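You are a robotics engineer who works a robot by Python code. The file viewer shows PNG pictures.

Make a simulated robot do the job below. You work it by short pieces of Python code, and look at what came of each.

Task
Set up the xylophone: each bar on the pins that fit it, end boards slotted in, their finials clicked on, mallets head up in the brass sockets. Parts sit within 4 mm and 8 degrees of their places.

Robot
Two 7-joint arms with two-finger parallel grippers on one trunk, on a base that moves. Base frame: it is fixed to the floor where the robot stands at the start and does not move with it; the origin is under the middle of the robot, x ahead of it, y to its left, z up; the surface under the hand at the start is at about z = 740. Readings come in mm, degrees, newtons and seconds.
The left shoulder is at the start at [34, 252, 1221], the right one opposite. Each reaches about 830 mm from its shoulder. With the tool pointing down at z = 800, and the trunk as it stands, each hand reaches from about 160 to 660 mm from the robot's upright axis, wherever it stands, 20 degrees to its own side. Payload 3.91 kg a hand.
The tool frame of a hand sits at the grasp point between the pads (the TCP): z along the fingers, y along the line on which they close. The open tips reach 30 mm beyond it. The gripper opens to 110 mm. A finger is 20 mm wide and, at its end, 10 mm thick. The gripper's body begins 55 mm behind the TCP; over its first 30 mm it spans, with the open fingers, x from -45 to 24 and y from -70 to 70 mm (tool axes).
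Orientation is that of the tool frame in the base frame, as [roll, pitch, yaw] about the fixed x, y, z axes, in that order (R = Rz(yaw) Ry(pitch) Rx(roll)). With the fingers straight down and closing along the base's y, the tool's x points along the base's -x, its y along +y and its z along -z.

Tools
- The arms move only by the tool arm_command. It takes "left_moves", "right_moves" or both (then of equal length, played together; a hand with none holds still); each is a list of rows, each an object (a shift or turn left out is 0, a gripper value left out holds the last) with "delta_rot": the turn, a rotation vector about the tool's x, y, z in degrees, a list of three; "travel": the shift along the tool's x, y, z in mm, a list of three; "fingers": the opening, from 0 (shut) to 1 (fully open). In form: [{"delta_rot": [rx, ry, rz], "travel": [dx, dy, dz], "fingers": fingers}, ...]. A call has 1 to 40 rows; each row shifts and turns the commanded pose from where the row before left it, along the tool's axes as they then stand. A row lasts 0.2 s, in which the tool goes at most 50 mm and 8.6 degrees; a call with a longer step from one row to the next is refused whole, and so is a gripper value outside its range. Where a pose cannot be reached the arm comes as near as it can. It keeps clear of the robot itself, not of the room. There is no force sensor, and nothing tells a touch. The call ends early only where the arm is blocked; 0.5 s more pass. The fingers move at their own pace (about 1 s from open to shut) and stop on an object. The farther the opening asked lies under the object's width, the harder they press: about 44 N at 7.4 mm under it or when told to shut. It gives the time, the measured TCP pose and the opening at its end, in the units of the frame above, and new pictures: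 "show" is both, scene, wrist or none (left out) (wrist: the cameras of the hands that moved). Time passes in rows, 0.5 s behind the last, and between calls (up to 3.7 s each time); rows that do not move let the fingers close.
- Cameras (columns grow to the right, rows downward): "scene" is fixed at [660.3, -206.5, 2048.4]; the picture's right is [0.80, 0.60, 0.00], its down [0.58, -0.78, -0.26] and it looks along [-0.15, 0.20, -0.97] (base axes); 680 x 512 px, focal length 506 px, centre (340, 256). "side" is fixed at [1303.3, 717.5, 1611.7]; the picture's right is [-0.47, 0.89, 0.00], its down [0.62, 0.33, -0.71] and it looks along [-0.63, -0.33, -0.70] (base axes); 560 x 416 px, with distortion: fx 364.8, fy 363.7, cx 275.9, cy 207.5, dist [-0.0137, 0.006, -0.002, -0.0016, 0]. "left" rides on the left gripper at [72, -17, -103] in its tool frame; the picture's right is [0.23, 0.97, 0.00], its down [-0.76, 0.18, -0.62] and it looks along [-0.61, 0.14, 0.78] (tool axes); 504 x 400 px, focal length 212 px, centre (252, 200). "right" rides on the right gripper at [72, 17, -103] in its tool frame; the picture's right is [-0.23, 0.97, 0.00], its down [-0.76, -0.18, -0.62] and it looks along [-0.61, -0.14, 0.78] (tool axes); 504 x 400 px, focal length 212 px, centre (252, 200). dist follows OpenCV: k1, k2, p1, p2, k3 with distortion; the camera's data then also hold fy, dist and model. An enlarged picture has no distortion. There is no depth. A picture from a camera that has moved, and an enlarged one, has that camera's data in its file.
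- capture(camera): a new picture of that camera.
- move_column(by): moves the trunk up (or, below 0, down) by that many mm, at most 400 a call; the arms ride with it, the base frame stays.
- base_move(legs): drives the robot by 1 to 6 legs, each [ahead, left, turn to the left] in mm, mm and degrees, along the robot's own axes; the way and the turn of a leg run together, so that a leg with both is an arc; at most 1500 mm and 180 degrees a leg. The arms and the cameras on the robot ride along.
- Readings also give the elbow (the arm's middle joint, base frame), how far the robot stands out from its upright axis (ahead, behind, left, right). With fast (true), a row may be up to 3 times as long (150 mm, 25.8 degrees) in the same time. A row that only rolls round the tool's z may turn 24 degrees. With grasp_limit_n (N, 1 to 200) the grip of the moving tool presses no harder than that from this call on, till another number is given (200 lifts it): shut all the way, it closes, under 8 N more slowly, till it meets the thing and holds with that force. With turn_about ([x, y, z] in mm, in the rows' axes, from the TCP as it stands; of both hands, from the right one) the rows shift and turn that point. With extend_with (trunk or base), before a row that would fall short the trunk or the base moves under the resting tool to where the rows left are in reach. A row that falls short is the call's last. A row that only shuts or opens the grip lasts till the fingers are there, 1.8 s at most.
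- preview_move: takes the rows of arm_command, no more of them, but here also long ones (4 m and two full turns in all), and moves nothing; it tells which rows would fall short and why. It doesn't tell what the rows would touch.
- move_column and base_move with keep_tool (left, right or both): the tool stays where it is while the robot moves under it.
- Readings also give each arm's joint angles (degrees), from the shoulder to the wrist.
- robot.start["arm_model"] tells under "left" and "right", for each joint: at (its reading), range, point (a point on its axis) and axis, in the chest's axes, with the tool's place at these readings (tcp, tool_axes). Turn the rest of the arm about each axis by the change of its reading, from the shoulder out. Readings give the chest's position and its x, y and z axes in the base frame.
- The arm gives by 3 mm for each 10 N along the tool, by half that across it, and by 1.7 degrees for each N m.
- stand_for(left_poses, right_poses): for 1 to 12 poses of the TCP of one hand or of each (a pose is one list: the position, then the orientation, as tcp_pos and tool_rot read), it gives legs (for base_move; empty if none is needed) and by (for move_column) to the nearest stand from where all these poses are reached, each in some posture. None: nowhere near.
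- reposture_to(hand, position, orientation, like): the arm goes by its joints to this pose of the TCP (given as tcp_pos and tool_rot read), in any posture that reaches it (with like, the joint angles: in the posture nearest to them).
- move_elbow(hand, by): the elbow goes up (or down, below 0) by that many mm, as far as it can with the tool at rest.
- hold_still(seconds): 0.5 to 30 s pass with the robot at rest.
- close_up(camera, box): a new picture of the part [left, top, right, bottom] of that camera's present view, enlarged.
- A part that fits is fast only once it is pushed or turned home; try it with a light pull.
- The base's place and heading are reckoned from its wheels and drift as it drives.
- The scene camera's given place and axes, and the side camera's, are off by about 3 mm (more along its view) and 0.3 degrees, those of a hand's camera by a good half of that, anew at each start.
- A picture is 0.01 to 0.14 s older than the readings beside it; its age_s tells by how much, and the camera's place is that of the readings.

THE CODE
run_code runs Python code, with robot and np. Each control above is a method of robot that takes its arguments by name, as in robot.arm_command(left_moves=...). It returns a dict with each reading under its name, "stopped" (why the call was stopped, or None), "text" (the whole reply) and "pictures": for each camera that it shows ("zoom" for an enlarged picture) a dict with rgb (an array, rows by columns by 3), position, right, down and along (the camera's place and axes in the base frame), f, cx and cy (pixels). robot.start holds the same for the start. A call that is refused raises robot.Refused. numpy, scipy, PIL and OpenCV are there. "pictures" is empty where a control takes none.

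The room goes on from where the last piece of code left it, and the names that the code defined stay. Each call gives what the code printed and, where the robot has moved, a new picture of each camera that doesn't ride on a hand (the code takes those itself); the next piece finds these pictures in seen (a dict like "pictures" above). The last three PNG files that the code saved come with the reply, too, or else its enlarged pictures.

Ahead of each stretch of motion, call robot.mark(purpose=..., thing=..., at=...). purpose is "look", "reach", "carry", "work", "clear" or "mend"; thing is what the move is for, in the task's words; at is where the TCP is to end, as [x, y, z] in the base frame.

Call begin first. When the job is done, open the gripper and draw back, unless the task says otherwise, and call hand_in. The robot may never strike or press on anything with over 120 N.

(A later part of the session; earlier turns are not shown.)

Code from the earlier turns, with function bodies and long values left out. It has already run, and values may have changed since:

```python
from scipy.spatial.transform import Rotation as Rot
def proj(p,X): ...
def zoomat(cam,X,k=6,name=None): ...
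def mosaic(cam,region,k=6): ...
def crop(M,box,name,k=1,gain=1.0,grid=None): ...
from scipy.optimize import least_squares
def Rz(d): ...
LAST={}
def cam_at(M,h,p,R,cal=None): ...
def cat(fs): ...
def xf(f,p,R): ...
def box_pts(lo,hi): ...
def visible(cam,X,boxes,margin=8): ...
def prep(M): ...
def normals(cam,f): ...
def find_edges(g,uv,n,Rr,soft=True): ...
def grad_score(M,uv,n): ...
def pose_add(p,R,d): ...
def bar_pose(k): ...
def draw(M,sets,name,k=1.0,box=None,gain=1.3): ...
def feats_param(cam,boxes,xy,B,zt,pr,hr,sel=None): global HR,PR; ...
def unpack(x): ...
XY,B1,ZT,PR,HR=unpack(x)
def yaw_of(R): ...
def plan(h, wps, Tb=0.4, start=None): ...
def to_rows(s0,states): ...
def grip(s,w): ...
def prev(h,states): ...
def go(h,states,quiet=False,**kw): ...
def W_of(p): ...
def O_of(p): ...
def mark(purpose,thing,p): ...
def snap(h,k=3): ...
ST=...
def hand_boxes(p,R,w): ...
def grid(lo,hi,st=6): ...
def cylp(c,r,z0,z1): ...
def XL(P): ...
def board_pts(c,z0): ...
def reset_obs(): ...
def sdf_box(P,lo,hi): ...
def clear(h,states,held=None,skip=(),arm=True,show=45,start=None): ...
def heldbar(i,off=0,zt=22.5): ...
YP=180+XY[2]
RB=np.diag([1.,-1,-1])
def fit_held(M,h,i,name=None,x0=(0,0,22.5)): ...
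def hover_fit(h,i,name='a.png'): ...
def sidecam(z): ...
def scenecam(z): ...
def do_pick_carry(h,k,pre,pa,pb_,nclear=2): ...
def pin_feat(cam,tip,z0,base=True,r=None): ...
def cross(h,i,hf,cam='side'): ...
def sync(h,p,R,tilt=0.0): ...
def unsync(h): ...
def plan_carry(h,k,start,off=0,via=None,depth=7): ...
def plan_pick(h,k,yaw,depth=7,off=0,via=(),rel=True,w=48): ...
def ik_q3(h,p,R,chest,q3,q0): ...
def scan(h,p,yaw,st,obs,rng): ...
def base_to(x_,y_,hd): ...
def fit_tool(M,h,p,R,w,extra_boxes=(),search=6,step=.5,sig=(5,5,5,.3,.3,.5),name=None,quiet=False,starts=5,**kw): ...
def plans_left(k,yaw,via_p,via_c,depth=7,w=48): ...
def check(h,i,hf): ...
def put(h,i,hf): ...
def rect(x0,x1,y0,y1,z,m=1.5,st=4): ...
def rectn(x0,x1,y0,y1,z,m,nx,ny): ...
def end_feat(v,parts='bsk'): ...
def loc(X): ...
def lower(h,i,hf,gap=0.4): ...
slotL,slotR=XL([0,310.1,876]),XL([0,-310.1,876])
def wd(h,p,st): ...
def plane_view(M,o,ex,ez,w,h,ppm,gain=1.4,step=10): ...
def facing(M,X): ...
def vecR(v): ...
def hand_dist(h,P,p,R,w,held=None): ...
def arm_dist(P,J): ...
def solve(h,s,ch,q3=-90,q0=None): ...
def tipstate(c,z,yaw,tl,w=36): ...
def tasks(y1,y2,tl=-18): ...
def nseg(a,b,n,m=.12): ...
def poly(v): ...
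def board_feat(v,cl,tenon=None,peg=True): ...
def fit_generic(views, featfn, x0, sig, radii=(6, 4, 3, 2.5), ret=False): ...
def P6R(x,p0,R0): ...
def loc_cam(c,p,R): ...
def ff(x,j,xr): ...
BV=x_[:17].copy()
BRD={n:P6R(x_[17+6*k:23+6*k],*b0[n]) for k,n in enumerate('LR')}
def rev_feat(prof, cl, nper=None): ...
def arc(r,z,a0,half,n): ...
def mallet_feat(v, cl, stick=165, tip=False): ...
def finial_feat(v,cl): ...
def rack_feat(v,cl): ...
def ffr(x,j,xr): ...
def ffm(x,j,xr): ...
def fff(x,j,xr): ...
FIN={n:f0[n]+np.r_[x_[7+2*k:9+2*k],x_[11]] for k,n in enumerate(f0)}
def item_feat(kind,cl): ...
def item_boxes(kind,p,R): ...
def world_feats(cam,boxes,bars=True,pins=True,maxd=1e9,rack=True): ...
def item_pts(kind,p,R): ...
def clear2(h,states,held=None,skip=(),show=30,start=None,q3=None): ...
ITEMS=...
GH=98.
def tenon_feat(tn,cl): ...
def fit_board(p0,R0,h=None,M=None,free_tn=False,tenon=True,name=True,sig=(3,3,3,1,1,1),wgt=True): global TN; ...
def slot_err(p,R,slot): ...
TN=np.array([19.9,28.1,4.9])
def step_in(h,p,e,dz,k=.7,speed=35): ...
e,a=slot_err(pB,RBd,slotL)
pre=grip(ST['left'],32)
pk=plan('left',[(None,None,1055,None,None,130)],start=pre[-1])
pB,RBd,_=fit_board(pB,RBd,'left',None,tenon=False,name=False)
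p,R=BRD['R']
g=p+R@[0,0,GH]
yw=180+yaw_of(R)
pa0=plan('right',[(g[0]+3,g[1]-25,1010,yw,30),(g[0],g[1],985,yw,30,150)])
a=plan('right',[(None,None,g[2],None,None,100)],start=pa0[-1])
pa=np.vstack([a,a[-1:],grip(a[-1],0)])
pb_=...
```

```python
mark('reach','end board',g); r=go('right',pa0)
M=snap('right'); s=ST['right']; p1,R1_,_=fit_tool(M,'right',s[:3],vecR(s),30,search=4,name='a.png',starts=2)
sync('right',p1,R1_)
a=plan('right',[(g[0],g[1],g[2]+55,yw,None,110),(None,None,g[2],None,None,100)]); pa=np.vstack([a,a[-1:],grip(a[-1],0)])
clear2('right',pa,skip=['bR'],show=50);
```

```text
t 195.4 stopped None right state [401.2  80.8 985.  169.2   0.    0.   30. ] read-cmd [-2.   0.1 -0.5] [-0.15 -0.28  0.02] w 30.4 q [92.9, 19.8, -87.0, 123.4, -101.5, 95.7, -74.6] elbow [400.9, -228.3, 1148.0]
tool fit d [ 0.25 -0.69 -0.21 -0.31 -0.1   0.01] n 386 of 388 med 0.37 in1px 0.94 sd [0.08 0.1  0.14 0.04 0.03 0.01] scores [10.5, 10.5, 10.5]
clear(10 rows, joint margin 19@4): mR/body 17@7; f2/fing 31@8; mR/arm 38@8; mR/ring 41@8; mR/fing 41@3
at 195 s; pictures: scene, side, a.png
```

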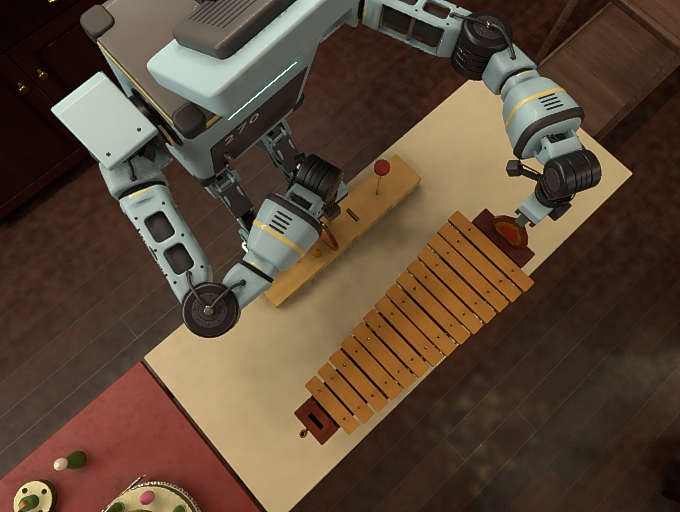

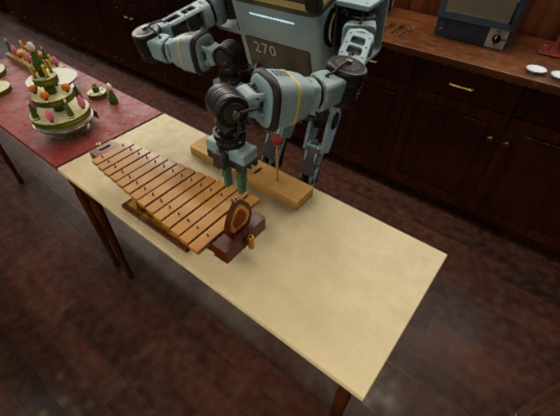

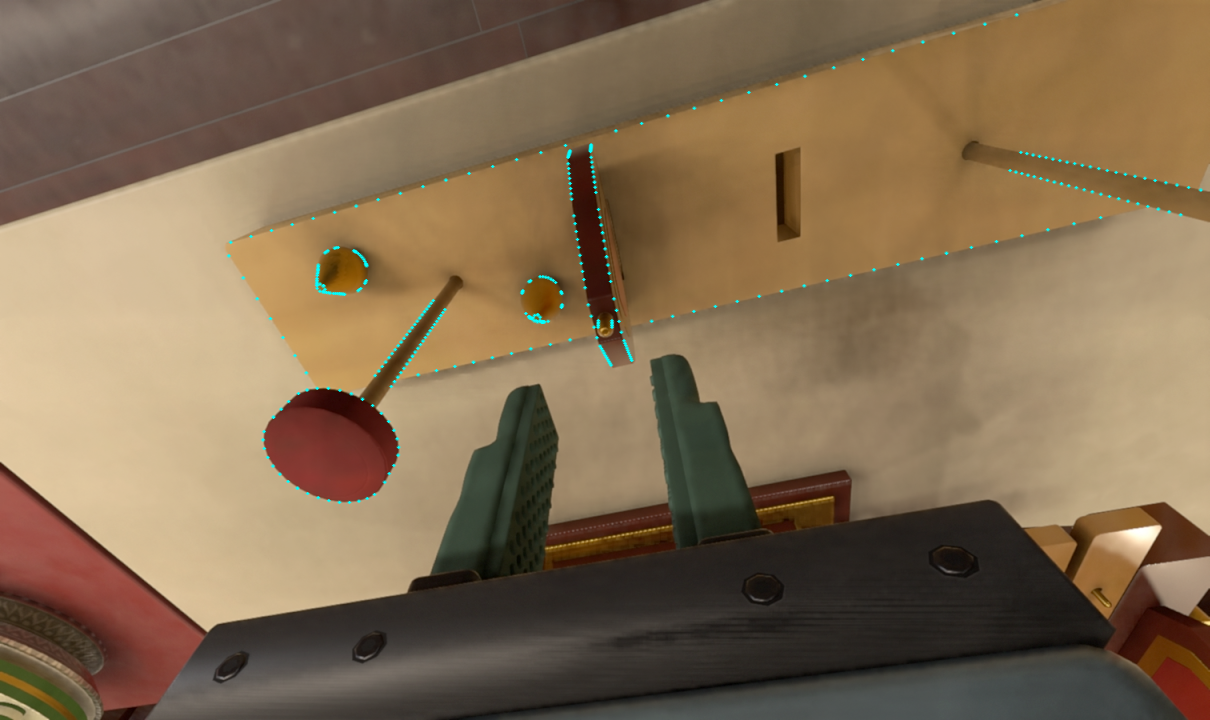

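```python
r=go('right',pa,grasp_limit_n=35); assert 8<r['right_grip_width']<11.5
del ITEMS['bR']
pb_=plan('right',[(None,None,g[2]+45,None,None,70),(g[0]+110,g[1]-25,1037,YP),(slotR[0],slotR[1],1038,YP),(None,None,876+GH+28+8,None,None,65)])
clear2('right',pb_,(np.array([0,0,GH]),RB,[-50,-5,-28],[50,5,124],10),skip=['rack'],show=30)
mark('carry','end board',slotR+[0,0,GH]); r=go('right',pb_)
M=snap('right'); crop(M,[0,0,1512,900],'a.png',.8,1.3)
zs=zoomat('side',slotR+[0,0,60],6); crop(zs,[0,0,560,416],'b.png',2.4,1.4);
zc=zoomat('scene',slotR+[0,0,50],6); crop(zc,[0,0,680,512],'c.png',1.2,1.4);
```

```text
t 198.3 stopped None right state [401.2  80.8 878.9 169.2   0.    0.    0. ] read-cmd [-0.1  0.8  1.1] [-0.15 -0.28  0.12] w 9.3 q [83.9, 19.9, -96.7, 116.9, -115.3, 87.3, -78.5] elbow [381.4, -224.0, 1096.3]
clear(20 rows, joint margin 12@20): body/held 8@20; mR/body 17@0; pins/held 19@13; f2/held 25@4; bars/held 28@20
t 202.8 stopped None right state [ 659.3 -286.9 1010.   170.1    0.     0.     0. ] read-cmd [-0.   0.8  1. ] [-0.02 -0.1   0.1 ] w 9.3 q [99.7, 36.5, -80.5, 55.4, -97.6, 91.6, -160.1] elbow [355.7, -309.1, 1195.2]
at 203 s; pictures: scene, side, a.png, b.png, c.png
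```

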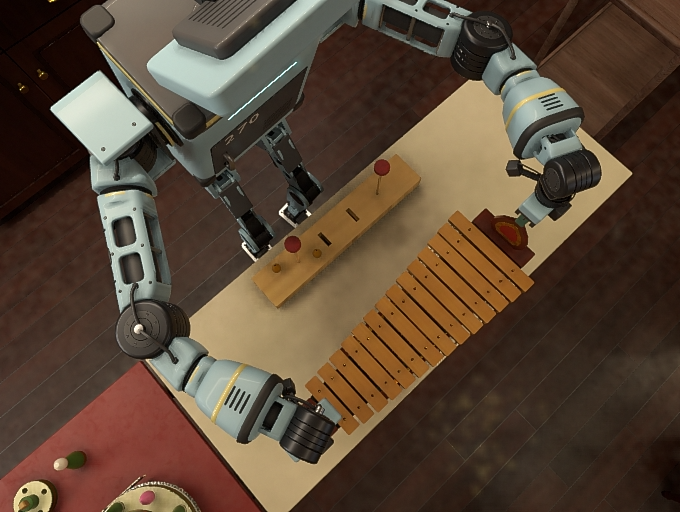

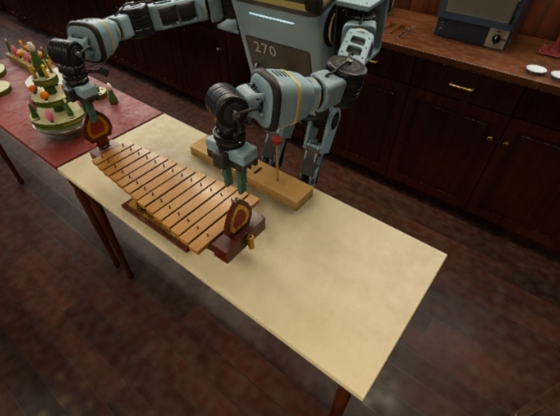

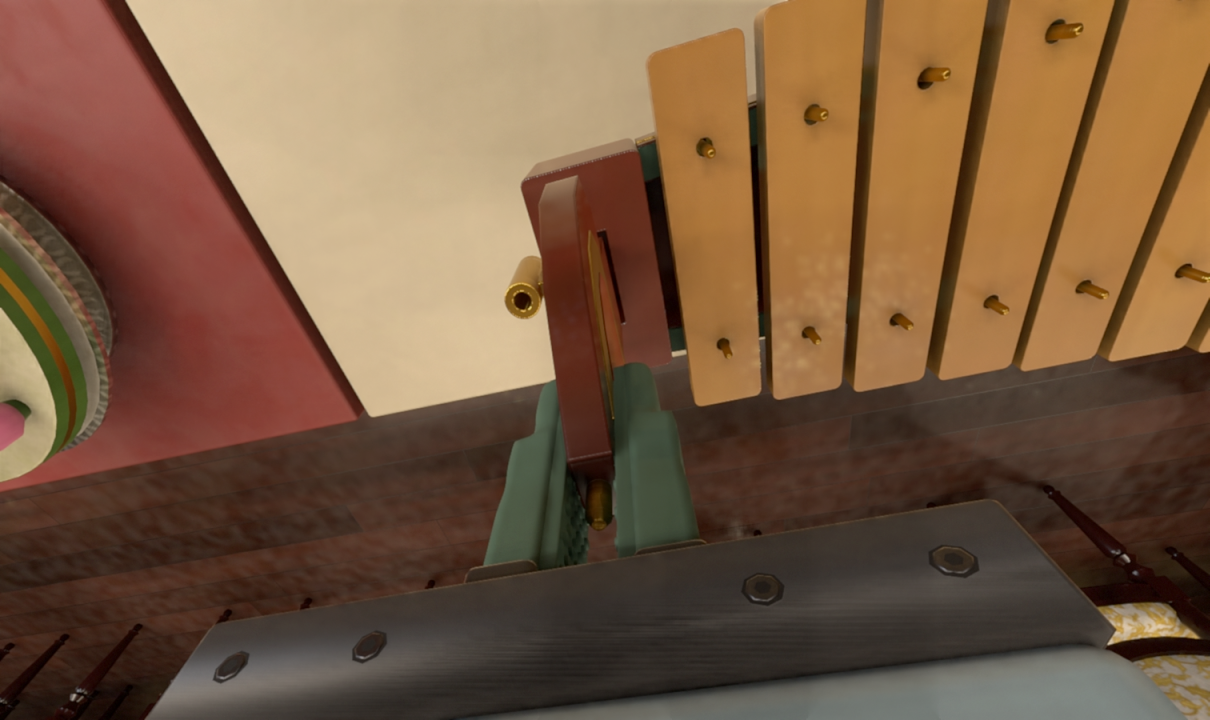

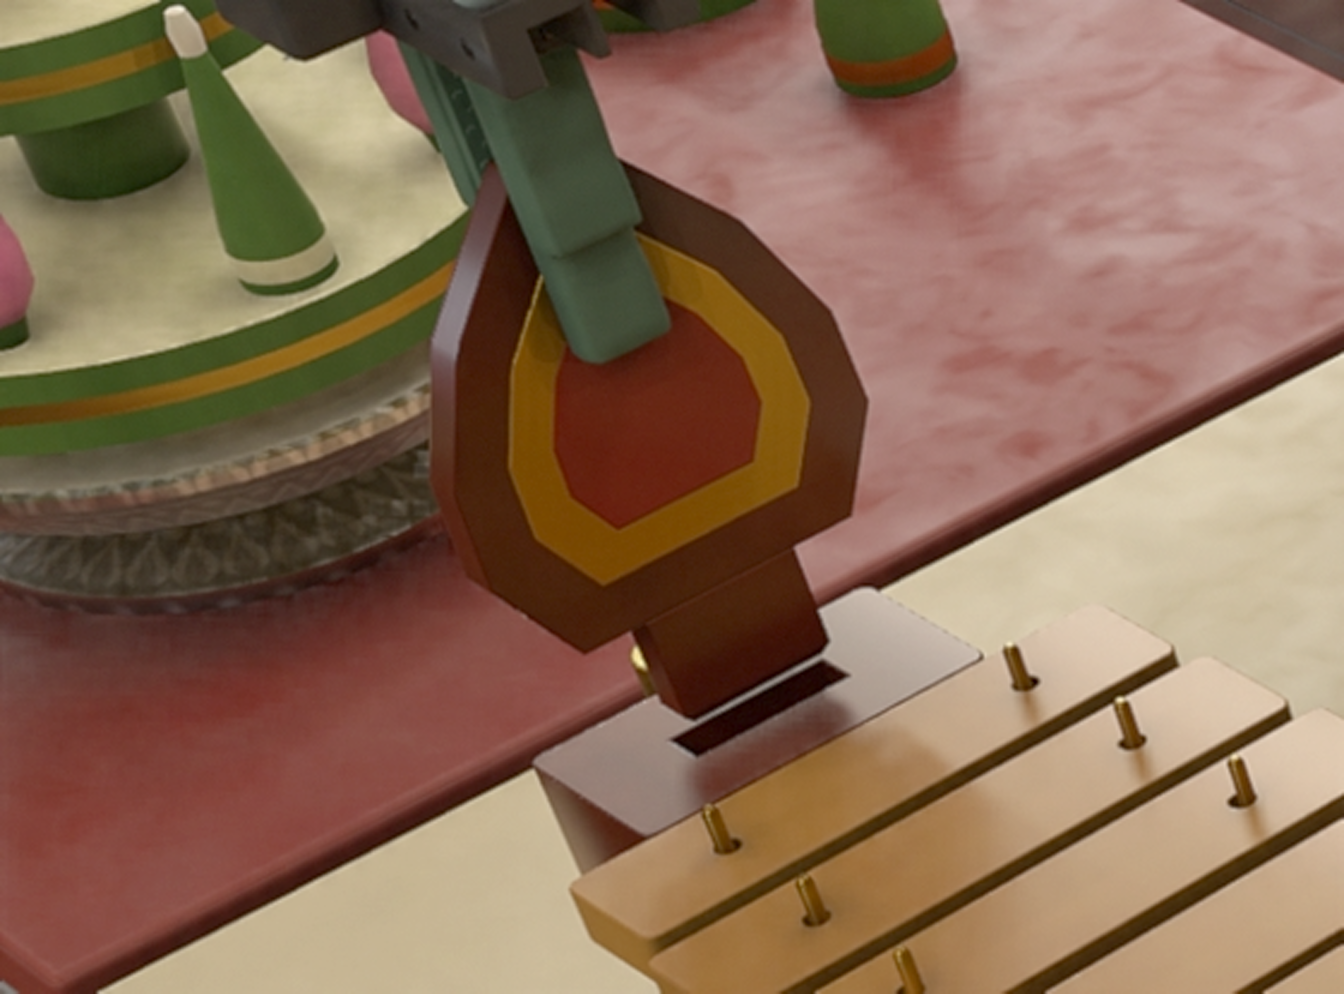

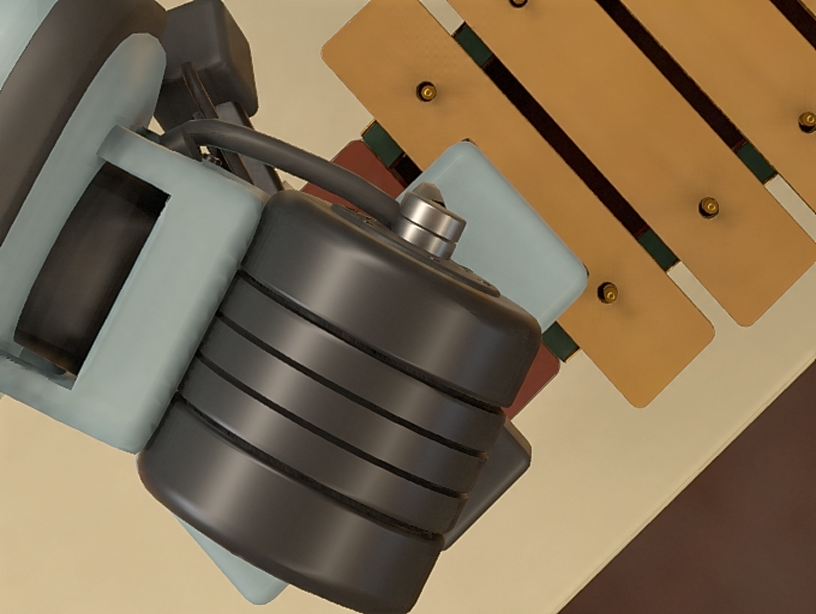

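```python
src10=r'''
def rob(r,c=.5): return np.sign(r)*c*np.sqrt(2*(np.sqrt(1+(r/c)**2)-1))
def big_boxes(tp,tR,w): return hand_boxes(tp,tR,w)[1:]+[(tp,tR,[-24,-58,-95],[24,58,-53]),(tp,tR,[-48,-24,-95],[0,24,-53]),(tp,tR,[-60,-60,-250],[60,60,-95]),(tp,tR,[40,-40,-140],[100,40,-90])]
def joint(h,featfn,boxfn,po,Ro,w,sig_o,look,cams=('side',),M=None,k=4,box=(100,0,504,270),sig_t=(2,2,2,.25,.25,.4),radii=(10,7,5,3.5,2.5),maxd=420,extra=None,name=True,nx=0,sig_x=(),zk=6):
    s=ST[h]; tp,tR=s[:3].copy(),vecR(s)
    if M is None: M=mosaic(h,list(box),k=k)
    fixed=[(sidecam if c=='side' else scenecam)(zoomat(c,X,zk)) for c in cams for X in (look if isinstance(look,list) else [look])]
    ob=boxfn(po,Ro); pt,Rt,_=fit_tool(M,h,tp,tR,w,extra_boxes=ob,search=3,starts=2,maxd=maxd,quiet=True,sig=(3,3,3,.05,.05,.5))
    x=np.zeros(12+nx); x[:3]=pt-tp; x[5]=np.degrees(Rot.from_matrix(Rt@tR.T).as_rotvec())[2]; sig=np.r_[sig_t,sig_o,sig_x]
    def poses(x):
        p,R=pose_add(tp,tR,x[:6]); a,B=pose_add(po,Ro,x[6:12]); return p,R,p+R@a,R@B
    blk=[(np.r_[XY[:2],0],Rz(XY[2]),[-82,-335,800],[82,335,875.7])]+[b for v in ITEMS.values() for b in item_boxes(*v)]+(extra or [])
    for Rr in radii:
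        p,R,P,Q=poses(x); cam=cam_at(M,h,p,R); ms=[]
        f=world_feats(cam,hand_boxes(p,R,w)+[(p+R@a,R@B,lo,hi) for a,B,lo,hi in ob],maxd=maxd); uv,n=normals(cam,f); e,ok=find_edges(prep(M),uv,n,min(Rr,4)); W=(f[0][ok],e[ok],n[ok])
        for j,c in enumerate([cam]+fixed):
            cl=loc_cam(c,P,Q); fl=featfn(cl,x[12:],j); f=xf(fl,P,Q); ok=visible(c,f[0],(hand_boxes(p,R,w) if j==0 else big_boxes(p,R,w))+blk)
            uv,n=normals(c,f); e,k2=find_edges(prep(M if j==0 else c),uv,n,Rr if j==0 else max(2.5,Rr*.6)); ok&=k2; ms.append((cl,ok,e,n))
        def fun(x,parts=False):
            p,R,P,Q=poses(x); cam=cam_at(M,h,p,R); r=[((proj(cam,W[0])-W[1])*W[2]).sum(1)]
            for j,(c,(cl,ok,e,n)) in enumerate(zip([cam]+fixed,ms)): r.append(((proj(c,xf(featfn(cl,x[12:],j),P,Q)[0])-e)*n).sum(1)[ok])
            if parts: return r
            return np.r_[rob(np.concatenate(r)),1.0*x/sig]
        sol=least_squares(fun,x,x_scale=np.minimum(sig,1)); x=sol.x
    r=fun(x,True); p,R,P,Q=poses(x); cam=cam_at(M,h,p,R)
    print('tool',x[:6].round(2),'in hand',x[6:].round(2),' '.join('[n%d med%.2f in%.2f]'%(len(a),np.median(np.abs(a)),np.mean(np.abs(a)<1)) for a in r if len(a)))
    if name:
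        for j,(c,(cl,ok,e,n)) in enumerate(zip([cam]+fixed,ms)):
            uv=proj(c,xf(featfn(cl,x[12:],j),P,Q)[0])[ok]
            if j==0: draw(M,[(uv,(255,0,255)),(proj(cam,W[0]),(0,255,255))],'a.png',.85)
            elif j<3: draw(c,[(uv,(0,255,255))],'bc'[j-1]+'.png',1.8)
    a,B=pose_add(po,Ro,x[6:12])
    return dict(p=p,R=R,P=P,Q=Q,po=a,Ro=B,x=x,M=M,cam=cam,fixed=fixed)
'''
open('lib10.py','w').write(src10); exec(src10)
def bfeat(cl,xx,j,tenon=True):
    fs=[board_feat(BV,cl)]
    if j>0 and tenon: fs.append(tenon_feat(TN,cl))
    if j==0:
        V=poly(BV)
        for k in(1,2,3,4,5): fs.append(nseg([V[k,0]*np.sign(cl[0]),-5,V[k,1]],[V[k,0]*np.sign(cl[0]),5,V[k,1]],5)) if k in(1,4) else None
    return cat(fs)
bbox=lambda po,Ro:[(po,Ro,[-w,-7,z0],[w,7,z1]) for w,z0,z1 in((52,0,70),(42,70,90),(28,90,125),(21,-29,0))]
RH=RB@Rz(180)
J=joint('right',bfeat,bbox,np.array([0,0,GH+1]),RH,10,(2,.4,2,.2,.7,.3),slotR+[0,0,60],box=(180,0,504,260))
e,a=slot_err(J['P'],J['Q'],slotR)
```

```text
tool [ 1.61 -1.12  1.65 -0.03  0.1   0.23] in hand [ 2.32 -0.2   0.12 -0.06  0.31  0.18] [n187 med0.35 in0.87] [n63 med0.35 in0.90] [n201 med0.34 in0.99]
tenon end minus slot mouth (along, across, up) [-0.9  -1.11  8.44] tilts [0.02 0.41 0.05]
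at 203 s; pictures: a.png, b.png
```

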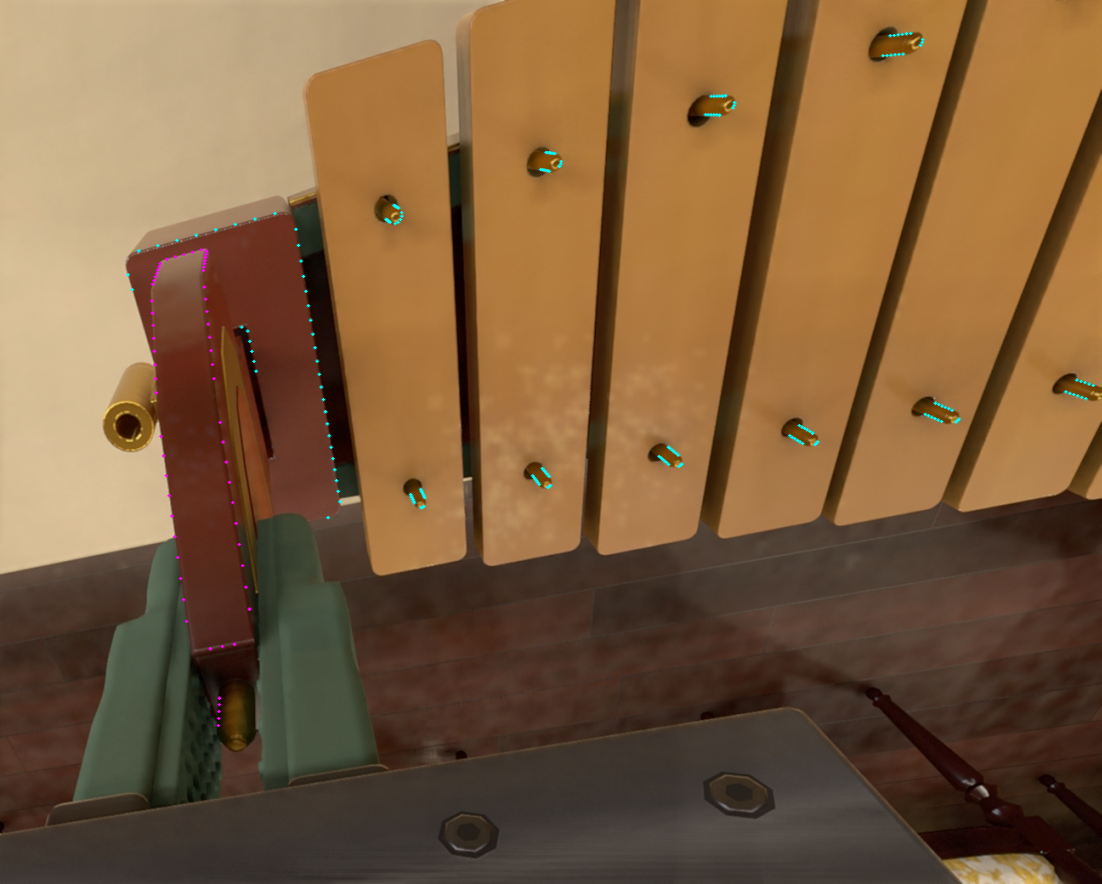

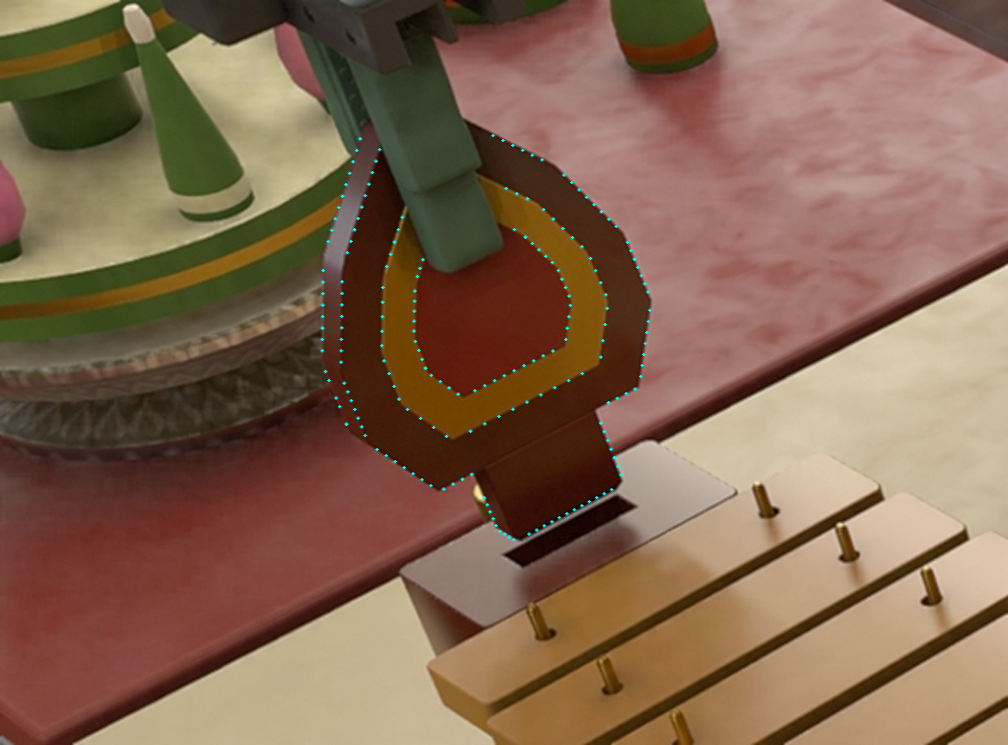

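```python
sync('right',J['p'],J['R'])
step_in('right',J['P'],e,e[2]+3.2,k=.8)
J=joint('right',lambda cl,xx,j:bfeat(cl,xx,j,False),bbox,J['po'],J['Ro'],10,(.5,.2,.5,.1,.3,.2),slotR+[0,0,60],box=(180,0,504,260))
e,a=slot_err(J['P'],J['Q'],slotR)
```

```text
t 203.8 stopped None right state [ 661.7 -287.3 1000.   170.3    0.     0.     0. ] read-cmd [-3.4  2.4 -0.4] [-0.02 -0.1  -0.12] w 9.3 q [98.7, 36.3, -80.6, 55.1, -97.8, 90.6, -160.1] elbow [355.8, -308.9, 1189.4]
tool [-0.82  1.13  1.55 -0.1   0.07 -0.03] in hand [ 0.04 -0.05  0.12  0.01  0.07  0.06] [n167 med0.37 in0.82] [n60 med0.26 in0.87] [n174 med0.30 in0.97]
tenon end minus slot mouth (along, across, up) [-1.17  0.54 -1.78] tilts [-0.06  0.44 -0.05]
at 204 s; pictures: scene, side, a.png, b.png
```

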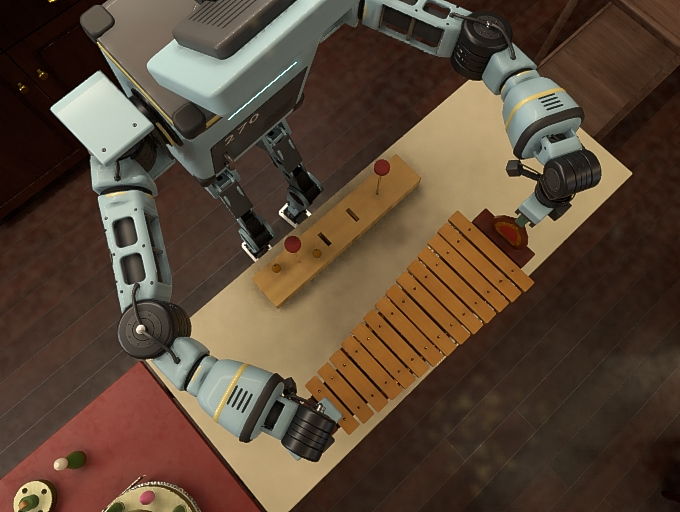

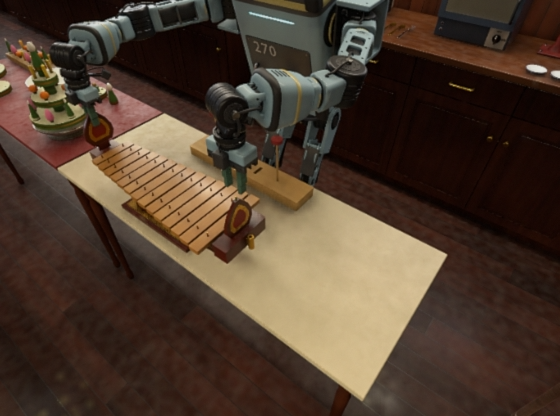

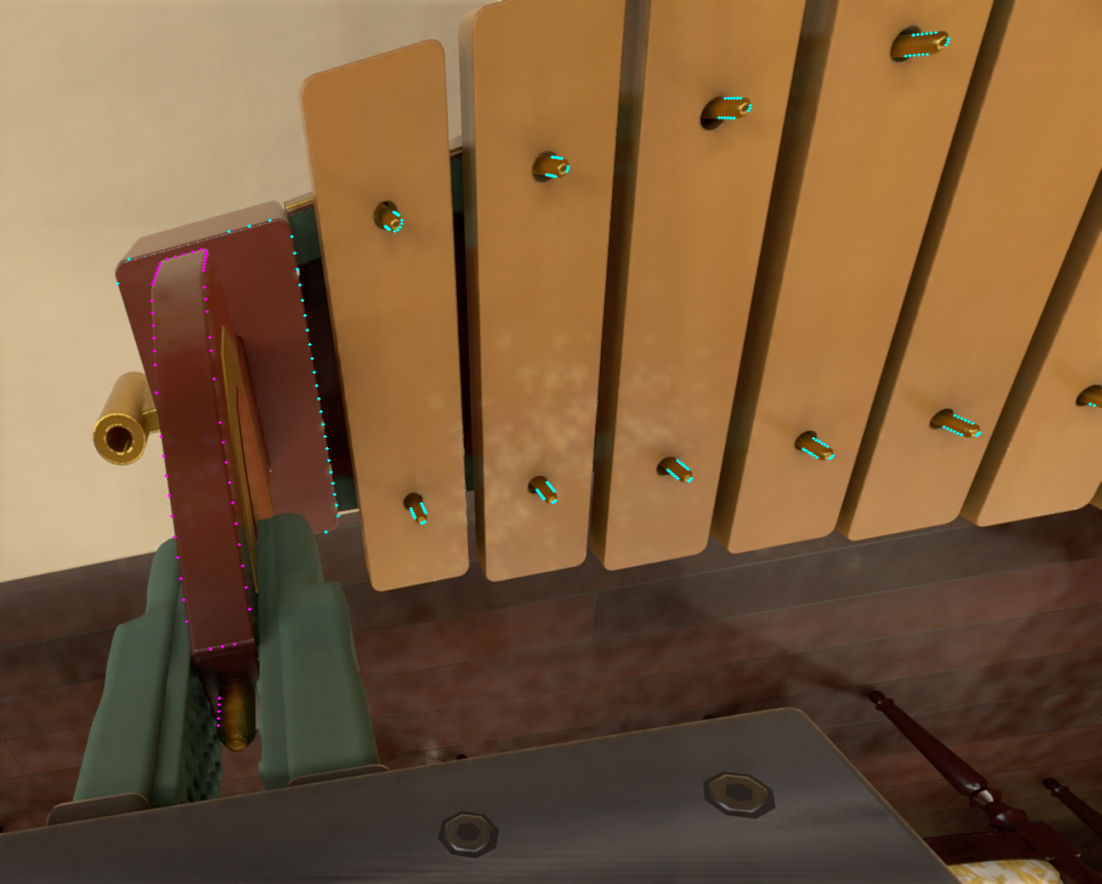

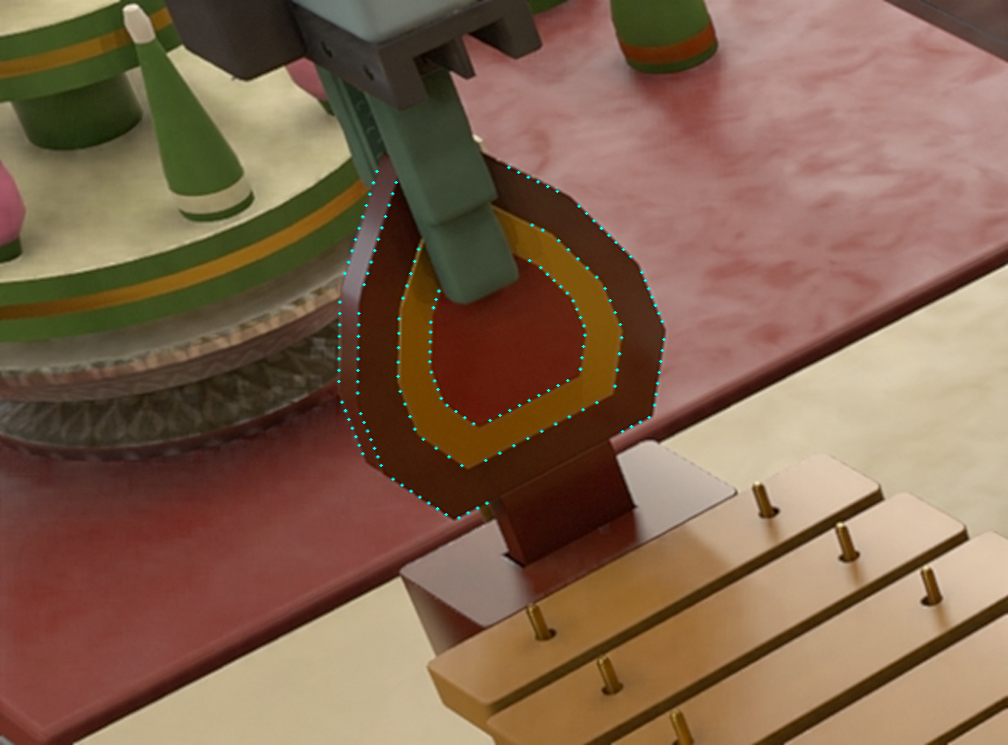

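```python
def bj(): 
    global J
    J=joint('right',lambda cl,xx,j:bfeat(cl,xx,j,False),bbox,J['po'],J['Ro'],10,(.5,.2,.5,.1,.3,.2),slotR+[0,0,60],box=(180,0,504,260)); return slot_err(J['P'],J['Q'],slotR)
step_in('right',J['P'],e,6,k=.6); e,a=bj()
if e[2]<-6:
    step_in('right',J['P'],e,TN[1]+e[2]+2.5,k=.6,speed=40); e,a=bj(); print('shoulder z',J['P'][2])
```

```text
t 204.5 stopped None right state [ 662.4 -287.8  994.   170.3    0.     0.     0. ] read-cmd [-2.8  2.3  0.3] [-0.02 -0.1  -0.12] w 9.3 q [98.2, 36.0, -80.7, 54.5, -97.9, 90.0, -160.4] elbow [360.6, -310.0, 1186.3]
tool [-0.29  1.16  2.02 -0.04  0.1  -0.01] in hand [ 0.03 -0.01  0.09 -0.01  0.04  0.03] [n171 med0.34 in0.88] [n60 med0.29 in0.87] [n174 med0.31 in0.94]
tenon end minus slot mouth (along, across, up) [-0.09  0.45 -7.39] tilts [ 0.    0.51 -0.05]
t 205.8 stopped None right state [ 662.4 -288.   970.8  170.3    0.     0.     0. ] read-cmd [-1.8  0.6  3.9] [ 0.06 -0.21 -0.22] w 9.3 q [96.4, 35.7, -81.0, 53.6, -98.4, 87.8, -160.9] elbow [357.5, -304.7, 1177.9]
tool [-0.97  0.82  4.68 -0.08 -0.12  0.  ] in hand [-0.04 -0.04  0.05 -0.01  0.02 -0.01] [n169 med0.38 in0.86] [n62 med0.34 in0.84] [n174 med0.30 in0.94]
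tenon end minus slot mouth (along, across, up) [ -0.12  -0.3  -28.  ] tilts [ 0.01  0.32 -0.03]
shoulder z 876.0992912062558
at 206 s; pictures: scene, side, a.png, b.png
```

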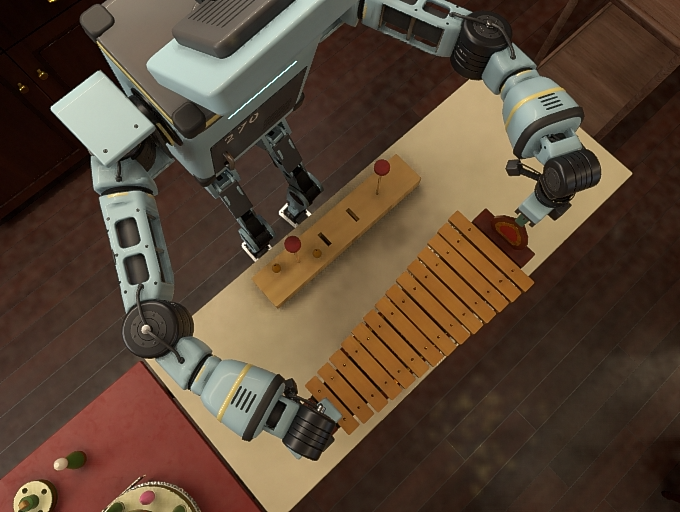

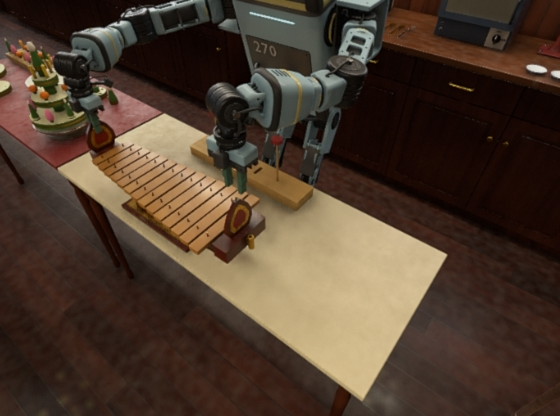

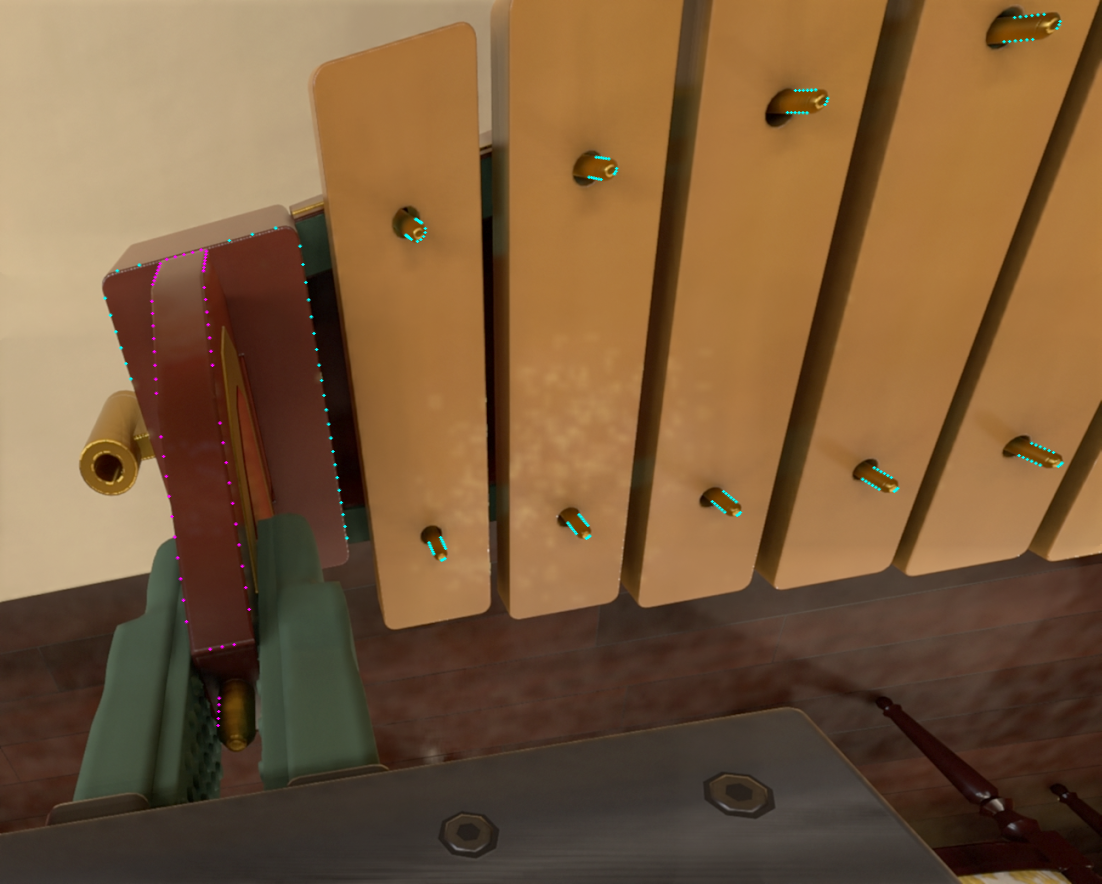

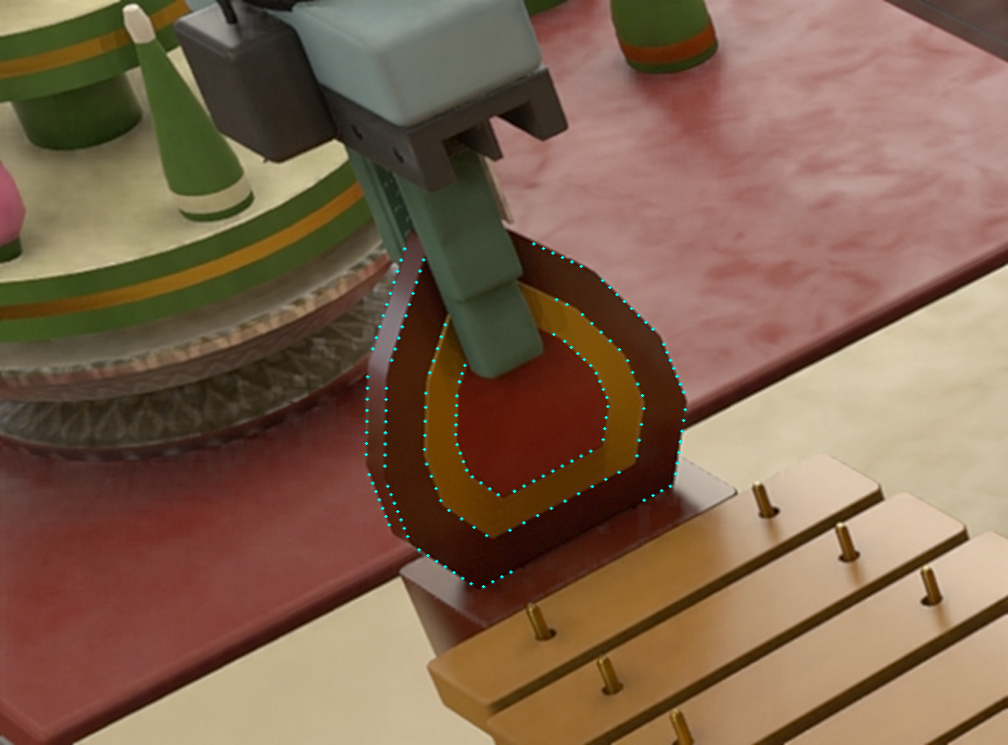

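```python
ITEMS['bR']=('b',J['P'],J['Q'])
ch=(W_of(LAST['chest position']),np.array(LAST['chest axes']).T)
Pm=item_pts(*ITEMS['mR'])
for yaw in(200,215,230,245):
    for tl in(-14,-18):
        s=tipstate(FIN['fin1'],787,yaw,tl); out=[]
        for q3 in(-90,-105):
            q,m,Jn=solve('right',s,ch,q3); out.append('%s m%.0f'%(q.round(),m))
        print(yaw,tl,'clear %.0f'%min(hand_dist('right',Pm,s[:3],vecR(s),36).values()),*out)
```

```text
200 -14 clear 23 [  58.   53.  -90.  134. -149.   76. -122.] m10 [  72.   52. -105.  134. -149.   71. -114.] m10
200 -18 clear 29 [  56.   55.  -90.  136. -155.   73. -121.] m8 [  69.   54. -105.  136. -155.   70. -112.] m8
215 -14 clear 27 [  59.   55.  -90.  134. -145.   71. -139.] m10 [  73.   54. -105.  134. -145.   66. -131.] m10
215 -18 clear 34 [  57.   58.  -90.  135. -150.   67. -138.] m9 [  71.   57. -105.  135. -151.   63. -130.] m9
230 -14 clear 30 [  61.   57.  -90.  132. -140.   67. -156.] m12 [  74.   56. -105.  132. -140.   62. -150.] m12
230 -18 clear 37 [  59.   59.  -90.  133. -143.   62. -156.] m11 [  72.   58. -105.  133. -144.   57. -150.] m11
245 -14 clear 30 [  62.   57.  -90.  131. -134.   65. -174.] m-2 [  75.   56. -105.  131. -134.   59. -168.] m4
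245 -18 clear 36 [  61.   60.  -90.  131. -135.   59. -176.] m-4 [  74.   59. -105.  131. -135.   54. -170.] m2
at 206 s; pictures: none, as the robot has not moved
```

```python
ST['right'][:3]+=[-0.7,0.9,1.6]
TL=-15; gs=tipstate(FIN['fin1'],787,225,TL,42); g=gs[:3]
pre=grip(ST['right'],32)
pa0=plan('right',[(None,None,1045,None,None,130),(590,-255,1040,180,42,None,(0,-3)),(g[0]+55,g[1]-75,g[2]+85,221,None,None,(0,TL)),(g[0]+8,g[1]-32,g[2]+48,225,None,150),(g[0]-5,g[1]-8,g[2]+25,None,None,90)],start=pre[-1])
fin_=plan('right',[(g[0],g[1],g[2],None,None,60)],start=pa0[-1])
clear2('right',np.vstack([pa0,fin_]),start=pre[-1],show=45,q3=-90)
r=prev('right',np.vstack([pre,pa0,fin_]))
```

```text
clear(22 rows, joint margin 6@15): rack/fing 4@22; f1/fing 5@15.5; bR/fing 10@2.5; bR/body 27@0; mR/body 31@22; mR/ring 41@22
preview 23 every row is in reach
at 206 s; pictures: scene, side
```

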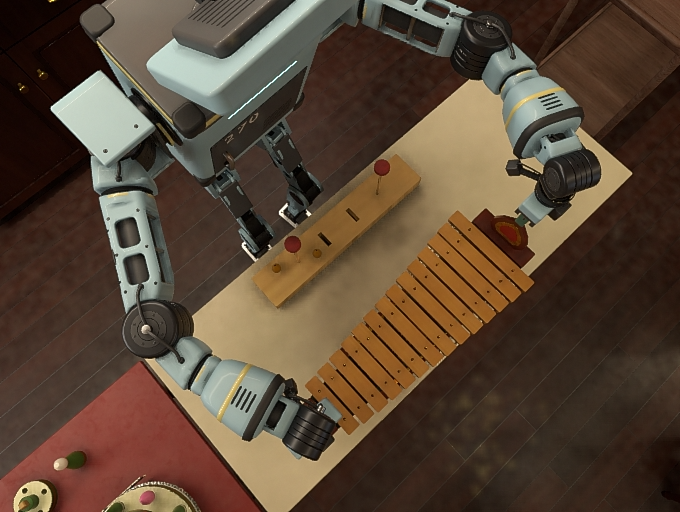

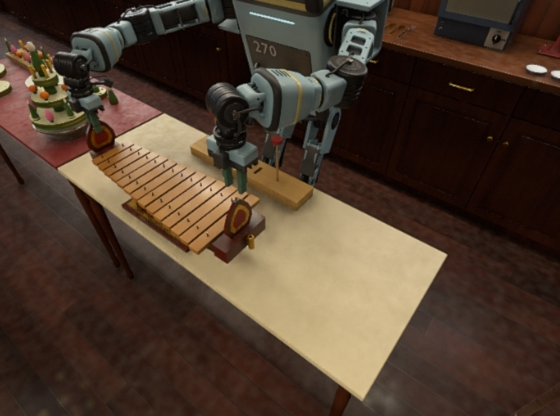

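```python
pa0=plan('right',[(None,None,1045,None,None,130),(590,-255,1040,180,54,None,(0,-3)),(g[0]+55,g[1]-75,g[2]+85,221,None,None,(0,TL)),(g[0]+5,g[1]-30,g[2]+50,225,None,150),(g[0]-5,g[1]-7,g[2]+27,None,None,90)],start=pre[-1])
res=clear2('right',pa0,start=pre[-1],show=35,q3=-90); assert res['f1','fing'][0]>9
mark('clear','end board',pa0[3]); go('right',pre,quiet=True)
mark('reach','finial',g); go('right',pa0)
M=snap('right'); s=ST['right']; p1,R1_,_=fit_tool(M,'right',s[:3],vecR(s),54,search=4,name='a.png',starts=3,sig=(3,3,3,.15,.15,.4))
print('finial base in tool',R1_.T@(FIN['fin1']-p1))
pB,RBd,_=fit_board(*ITEMS['bR'][1:],None,None,tenon=False,sig=(1,1,1,.5,.5,.5)); slot_err(pB,RBd,slotR); ITEMS['bR']=('b',pB,RBd)
```

```text
clear(17 rows, joint margin 6@15): bR/fing 10@2.5; f1/fing 11@15; bR/body 27@0; rack/fing 31@17; mR/body 32@17
t 210.1 stopped None right state [341.2 -69.9 843.  225.    0.  -15.   54. ] read-cmd [ 1.8  2.5 -2.8] [ 0.15 -0.42 -0.05] w 53.3 q [68.7, 58.5, -96.7, 137.1, -141.0, 66.6, -146.6] elbow [218.8, -383.9, 1096.7]
tool fit d [ 3.31  0.94 -2.17  0.12 -0.21 -0.1 ] n 99 of 105 med 0.25 in1px 0.92 sd [0.13 0.13 0.21 0.1  0.11 0.06] scores [8.7, 8.7, 8.7, 8.7]
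finial base in tool [ 3.05  3.18 61.57]
board d [ 0.78  0.43  0.3   0.14 -0.74  0.27] sd [0.08 0.09 0.06 0.07 0.06 0.04] [n219 med0.37 in0.96] [n84 med0.61 in0.75]
tenon end minus slot mouth (along, across, up) [  0.92   0.38 -27.7 ] tilts [ 0.27 -0.39  0.24]
at 210 s; pictures: scene, side, a.png, b.png, c.png
```

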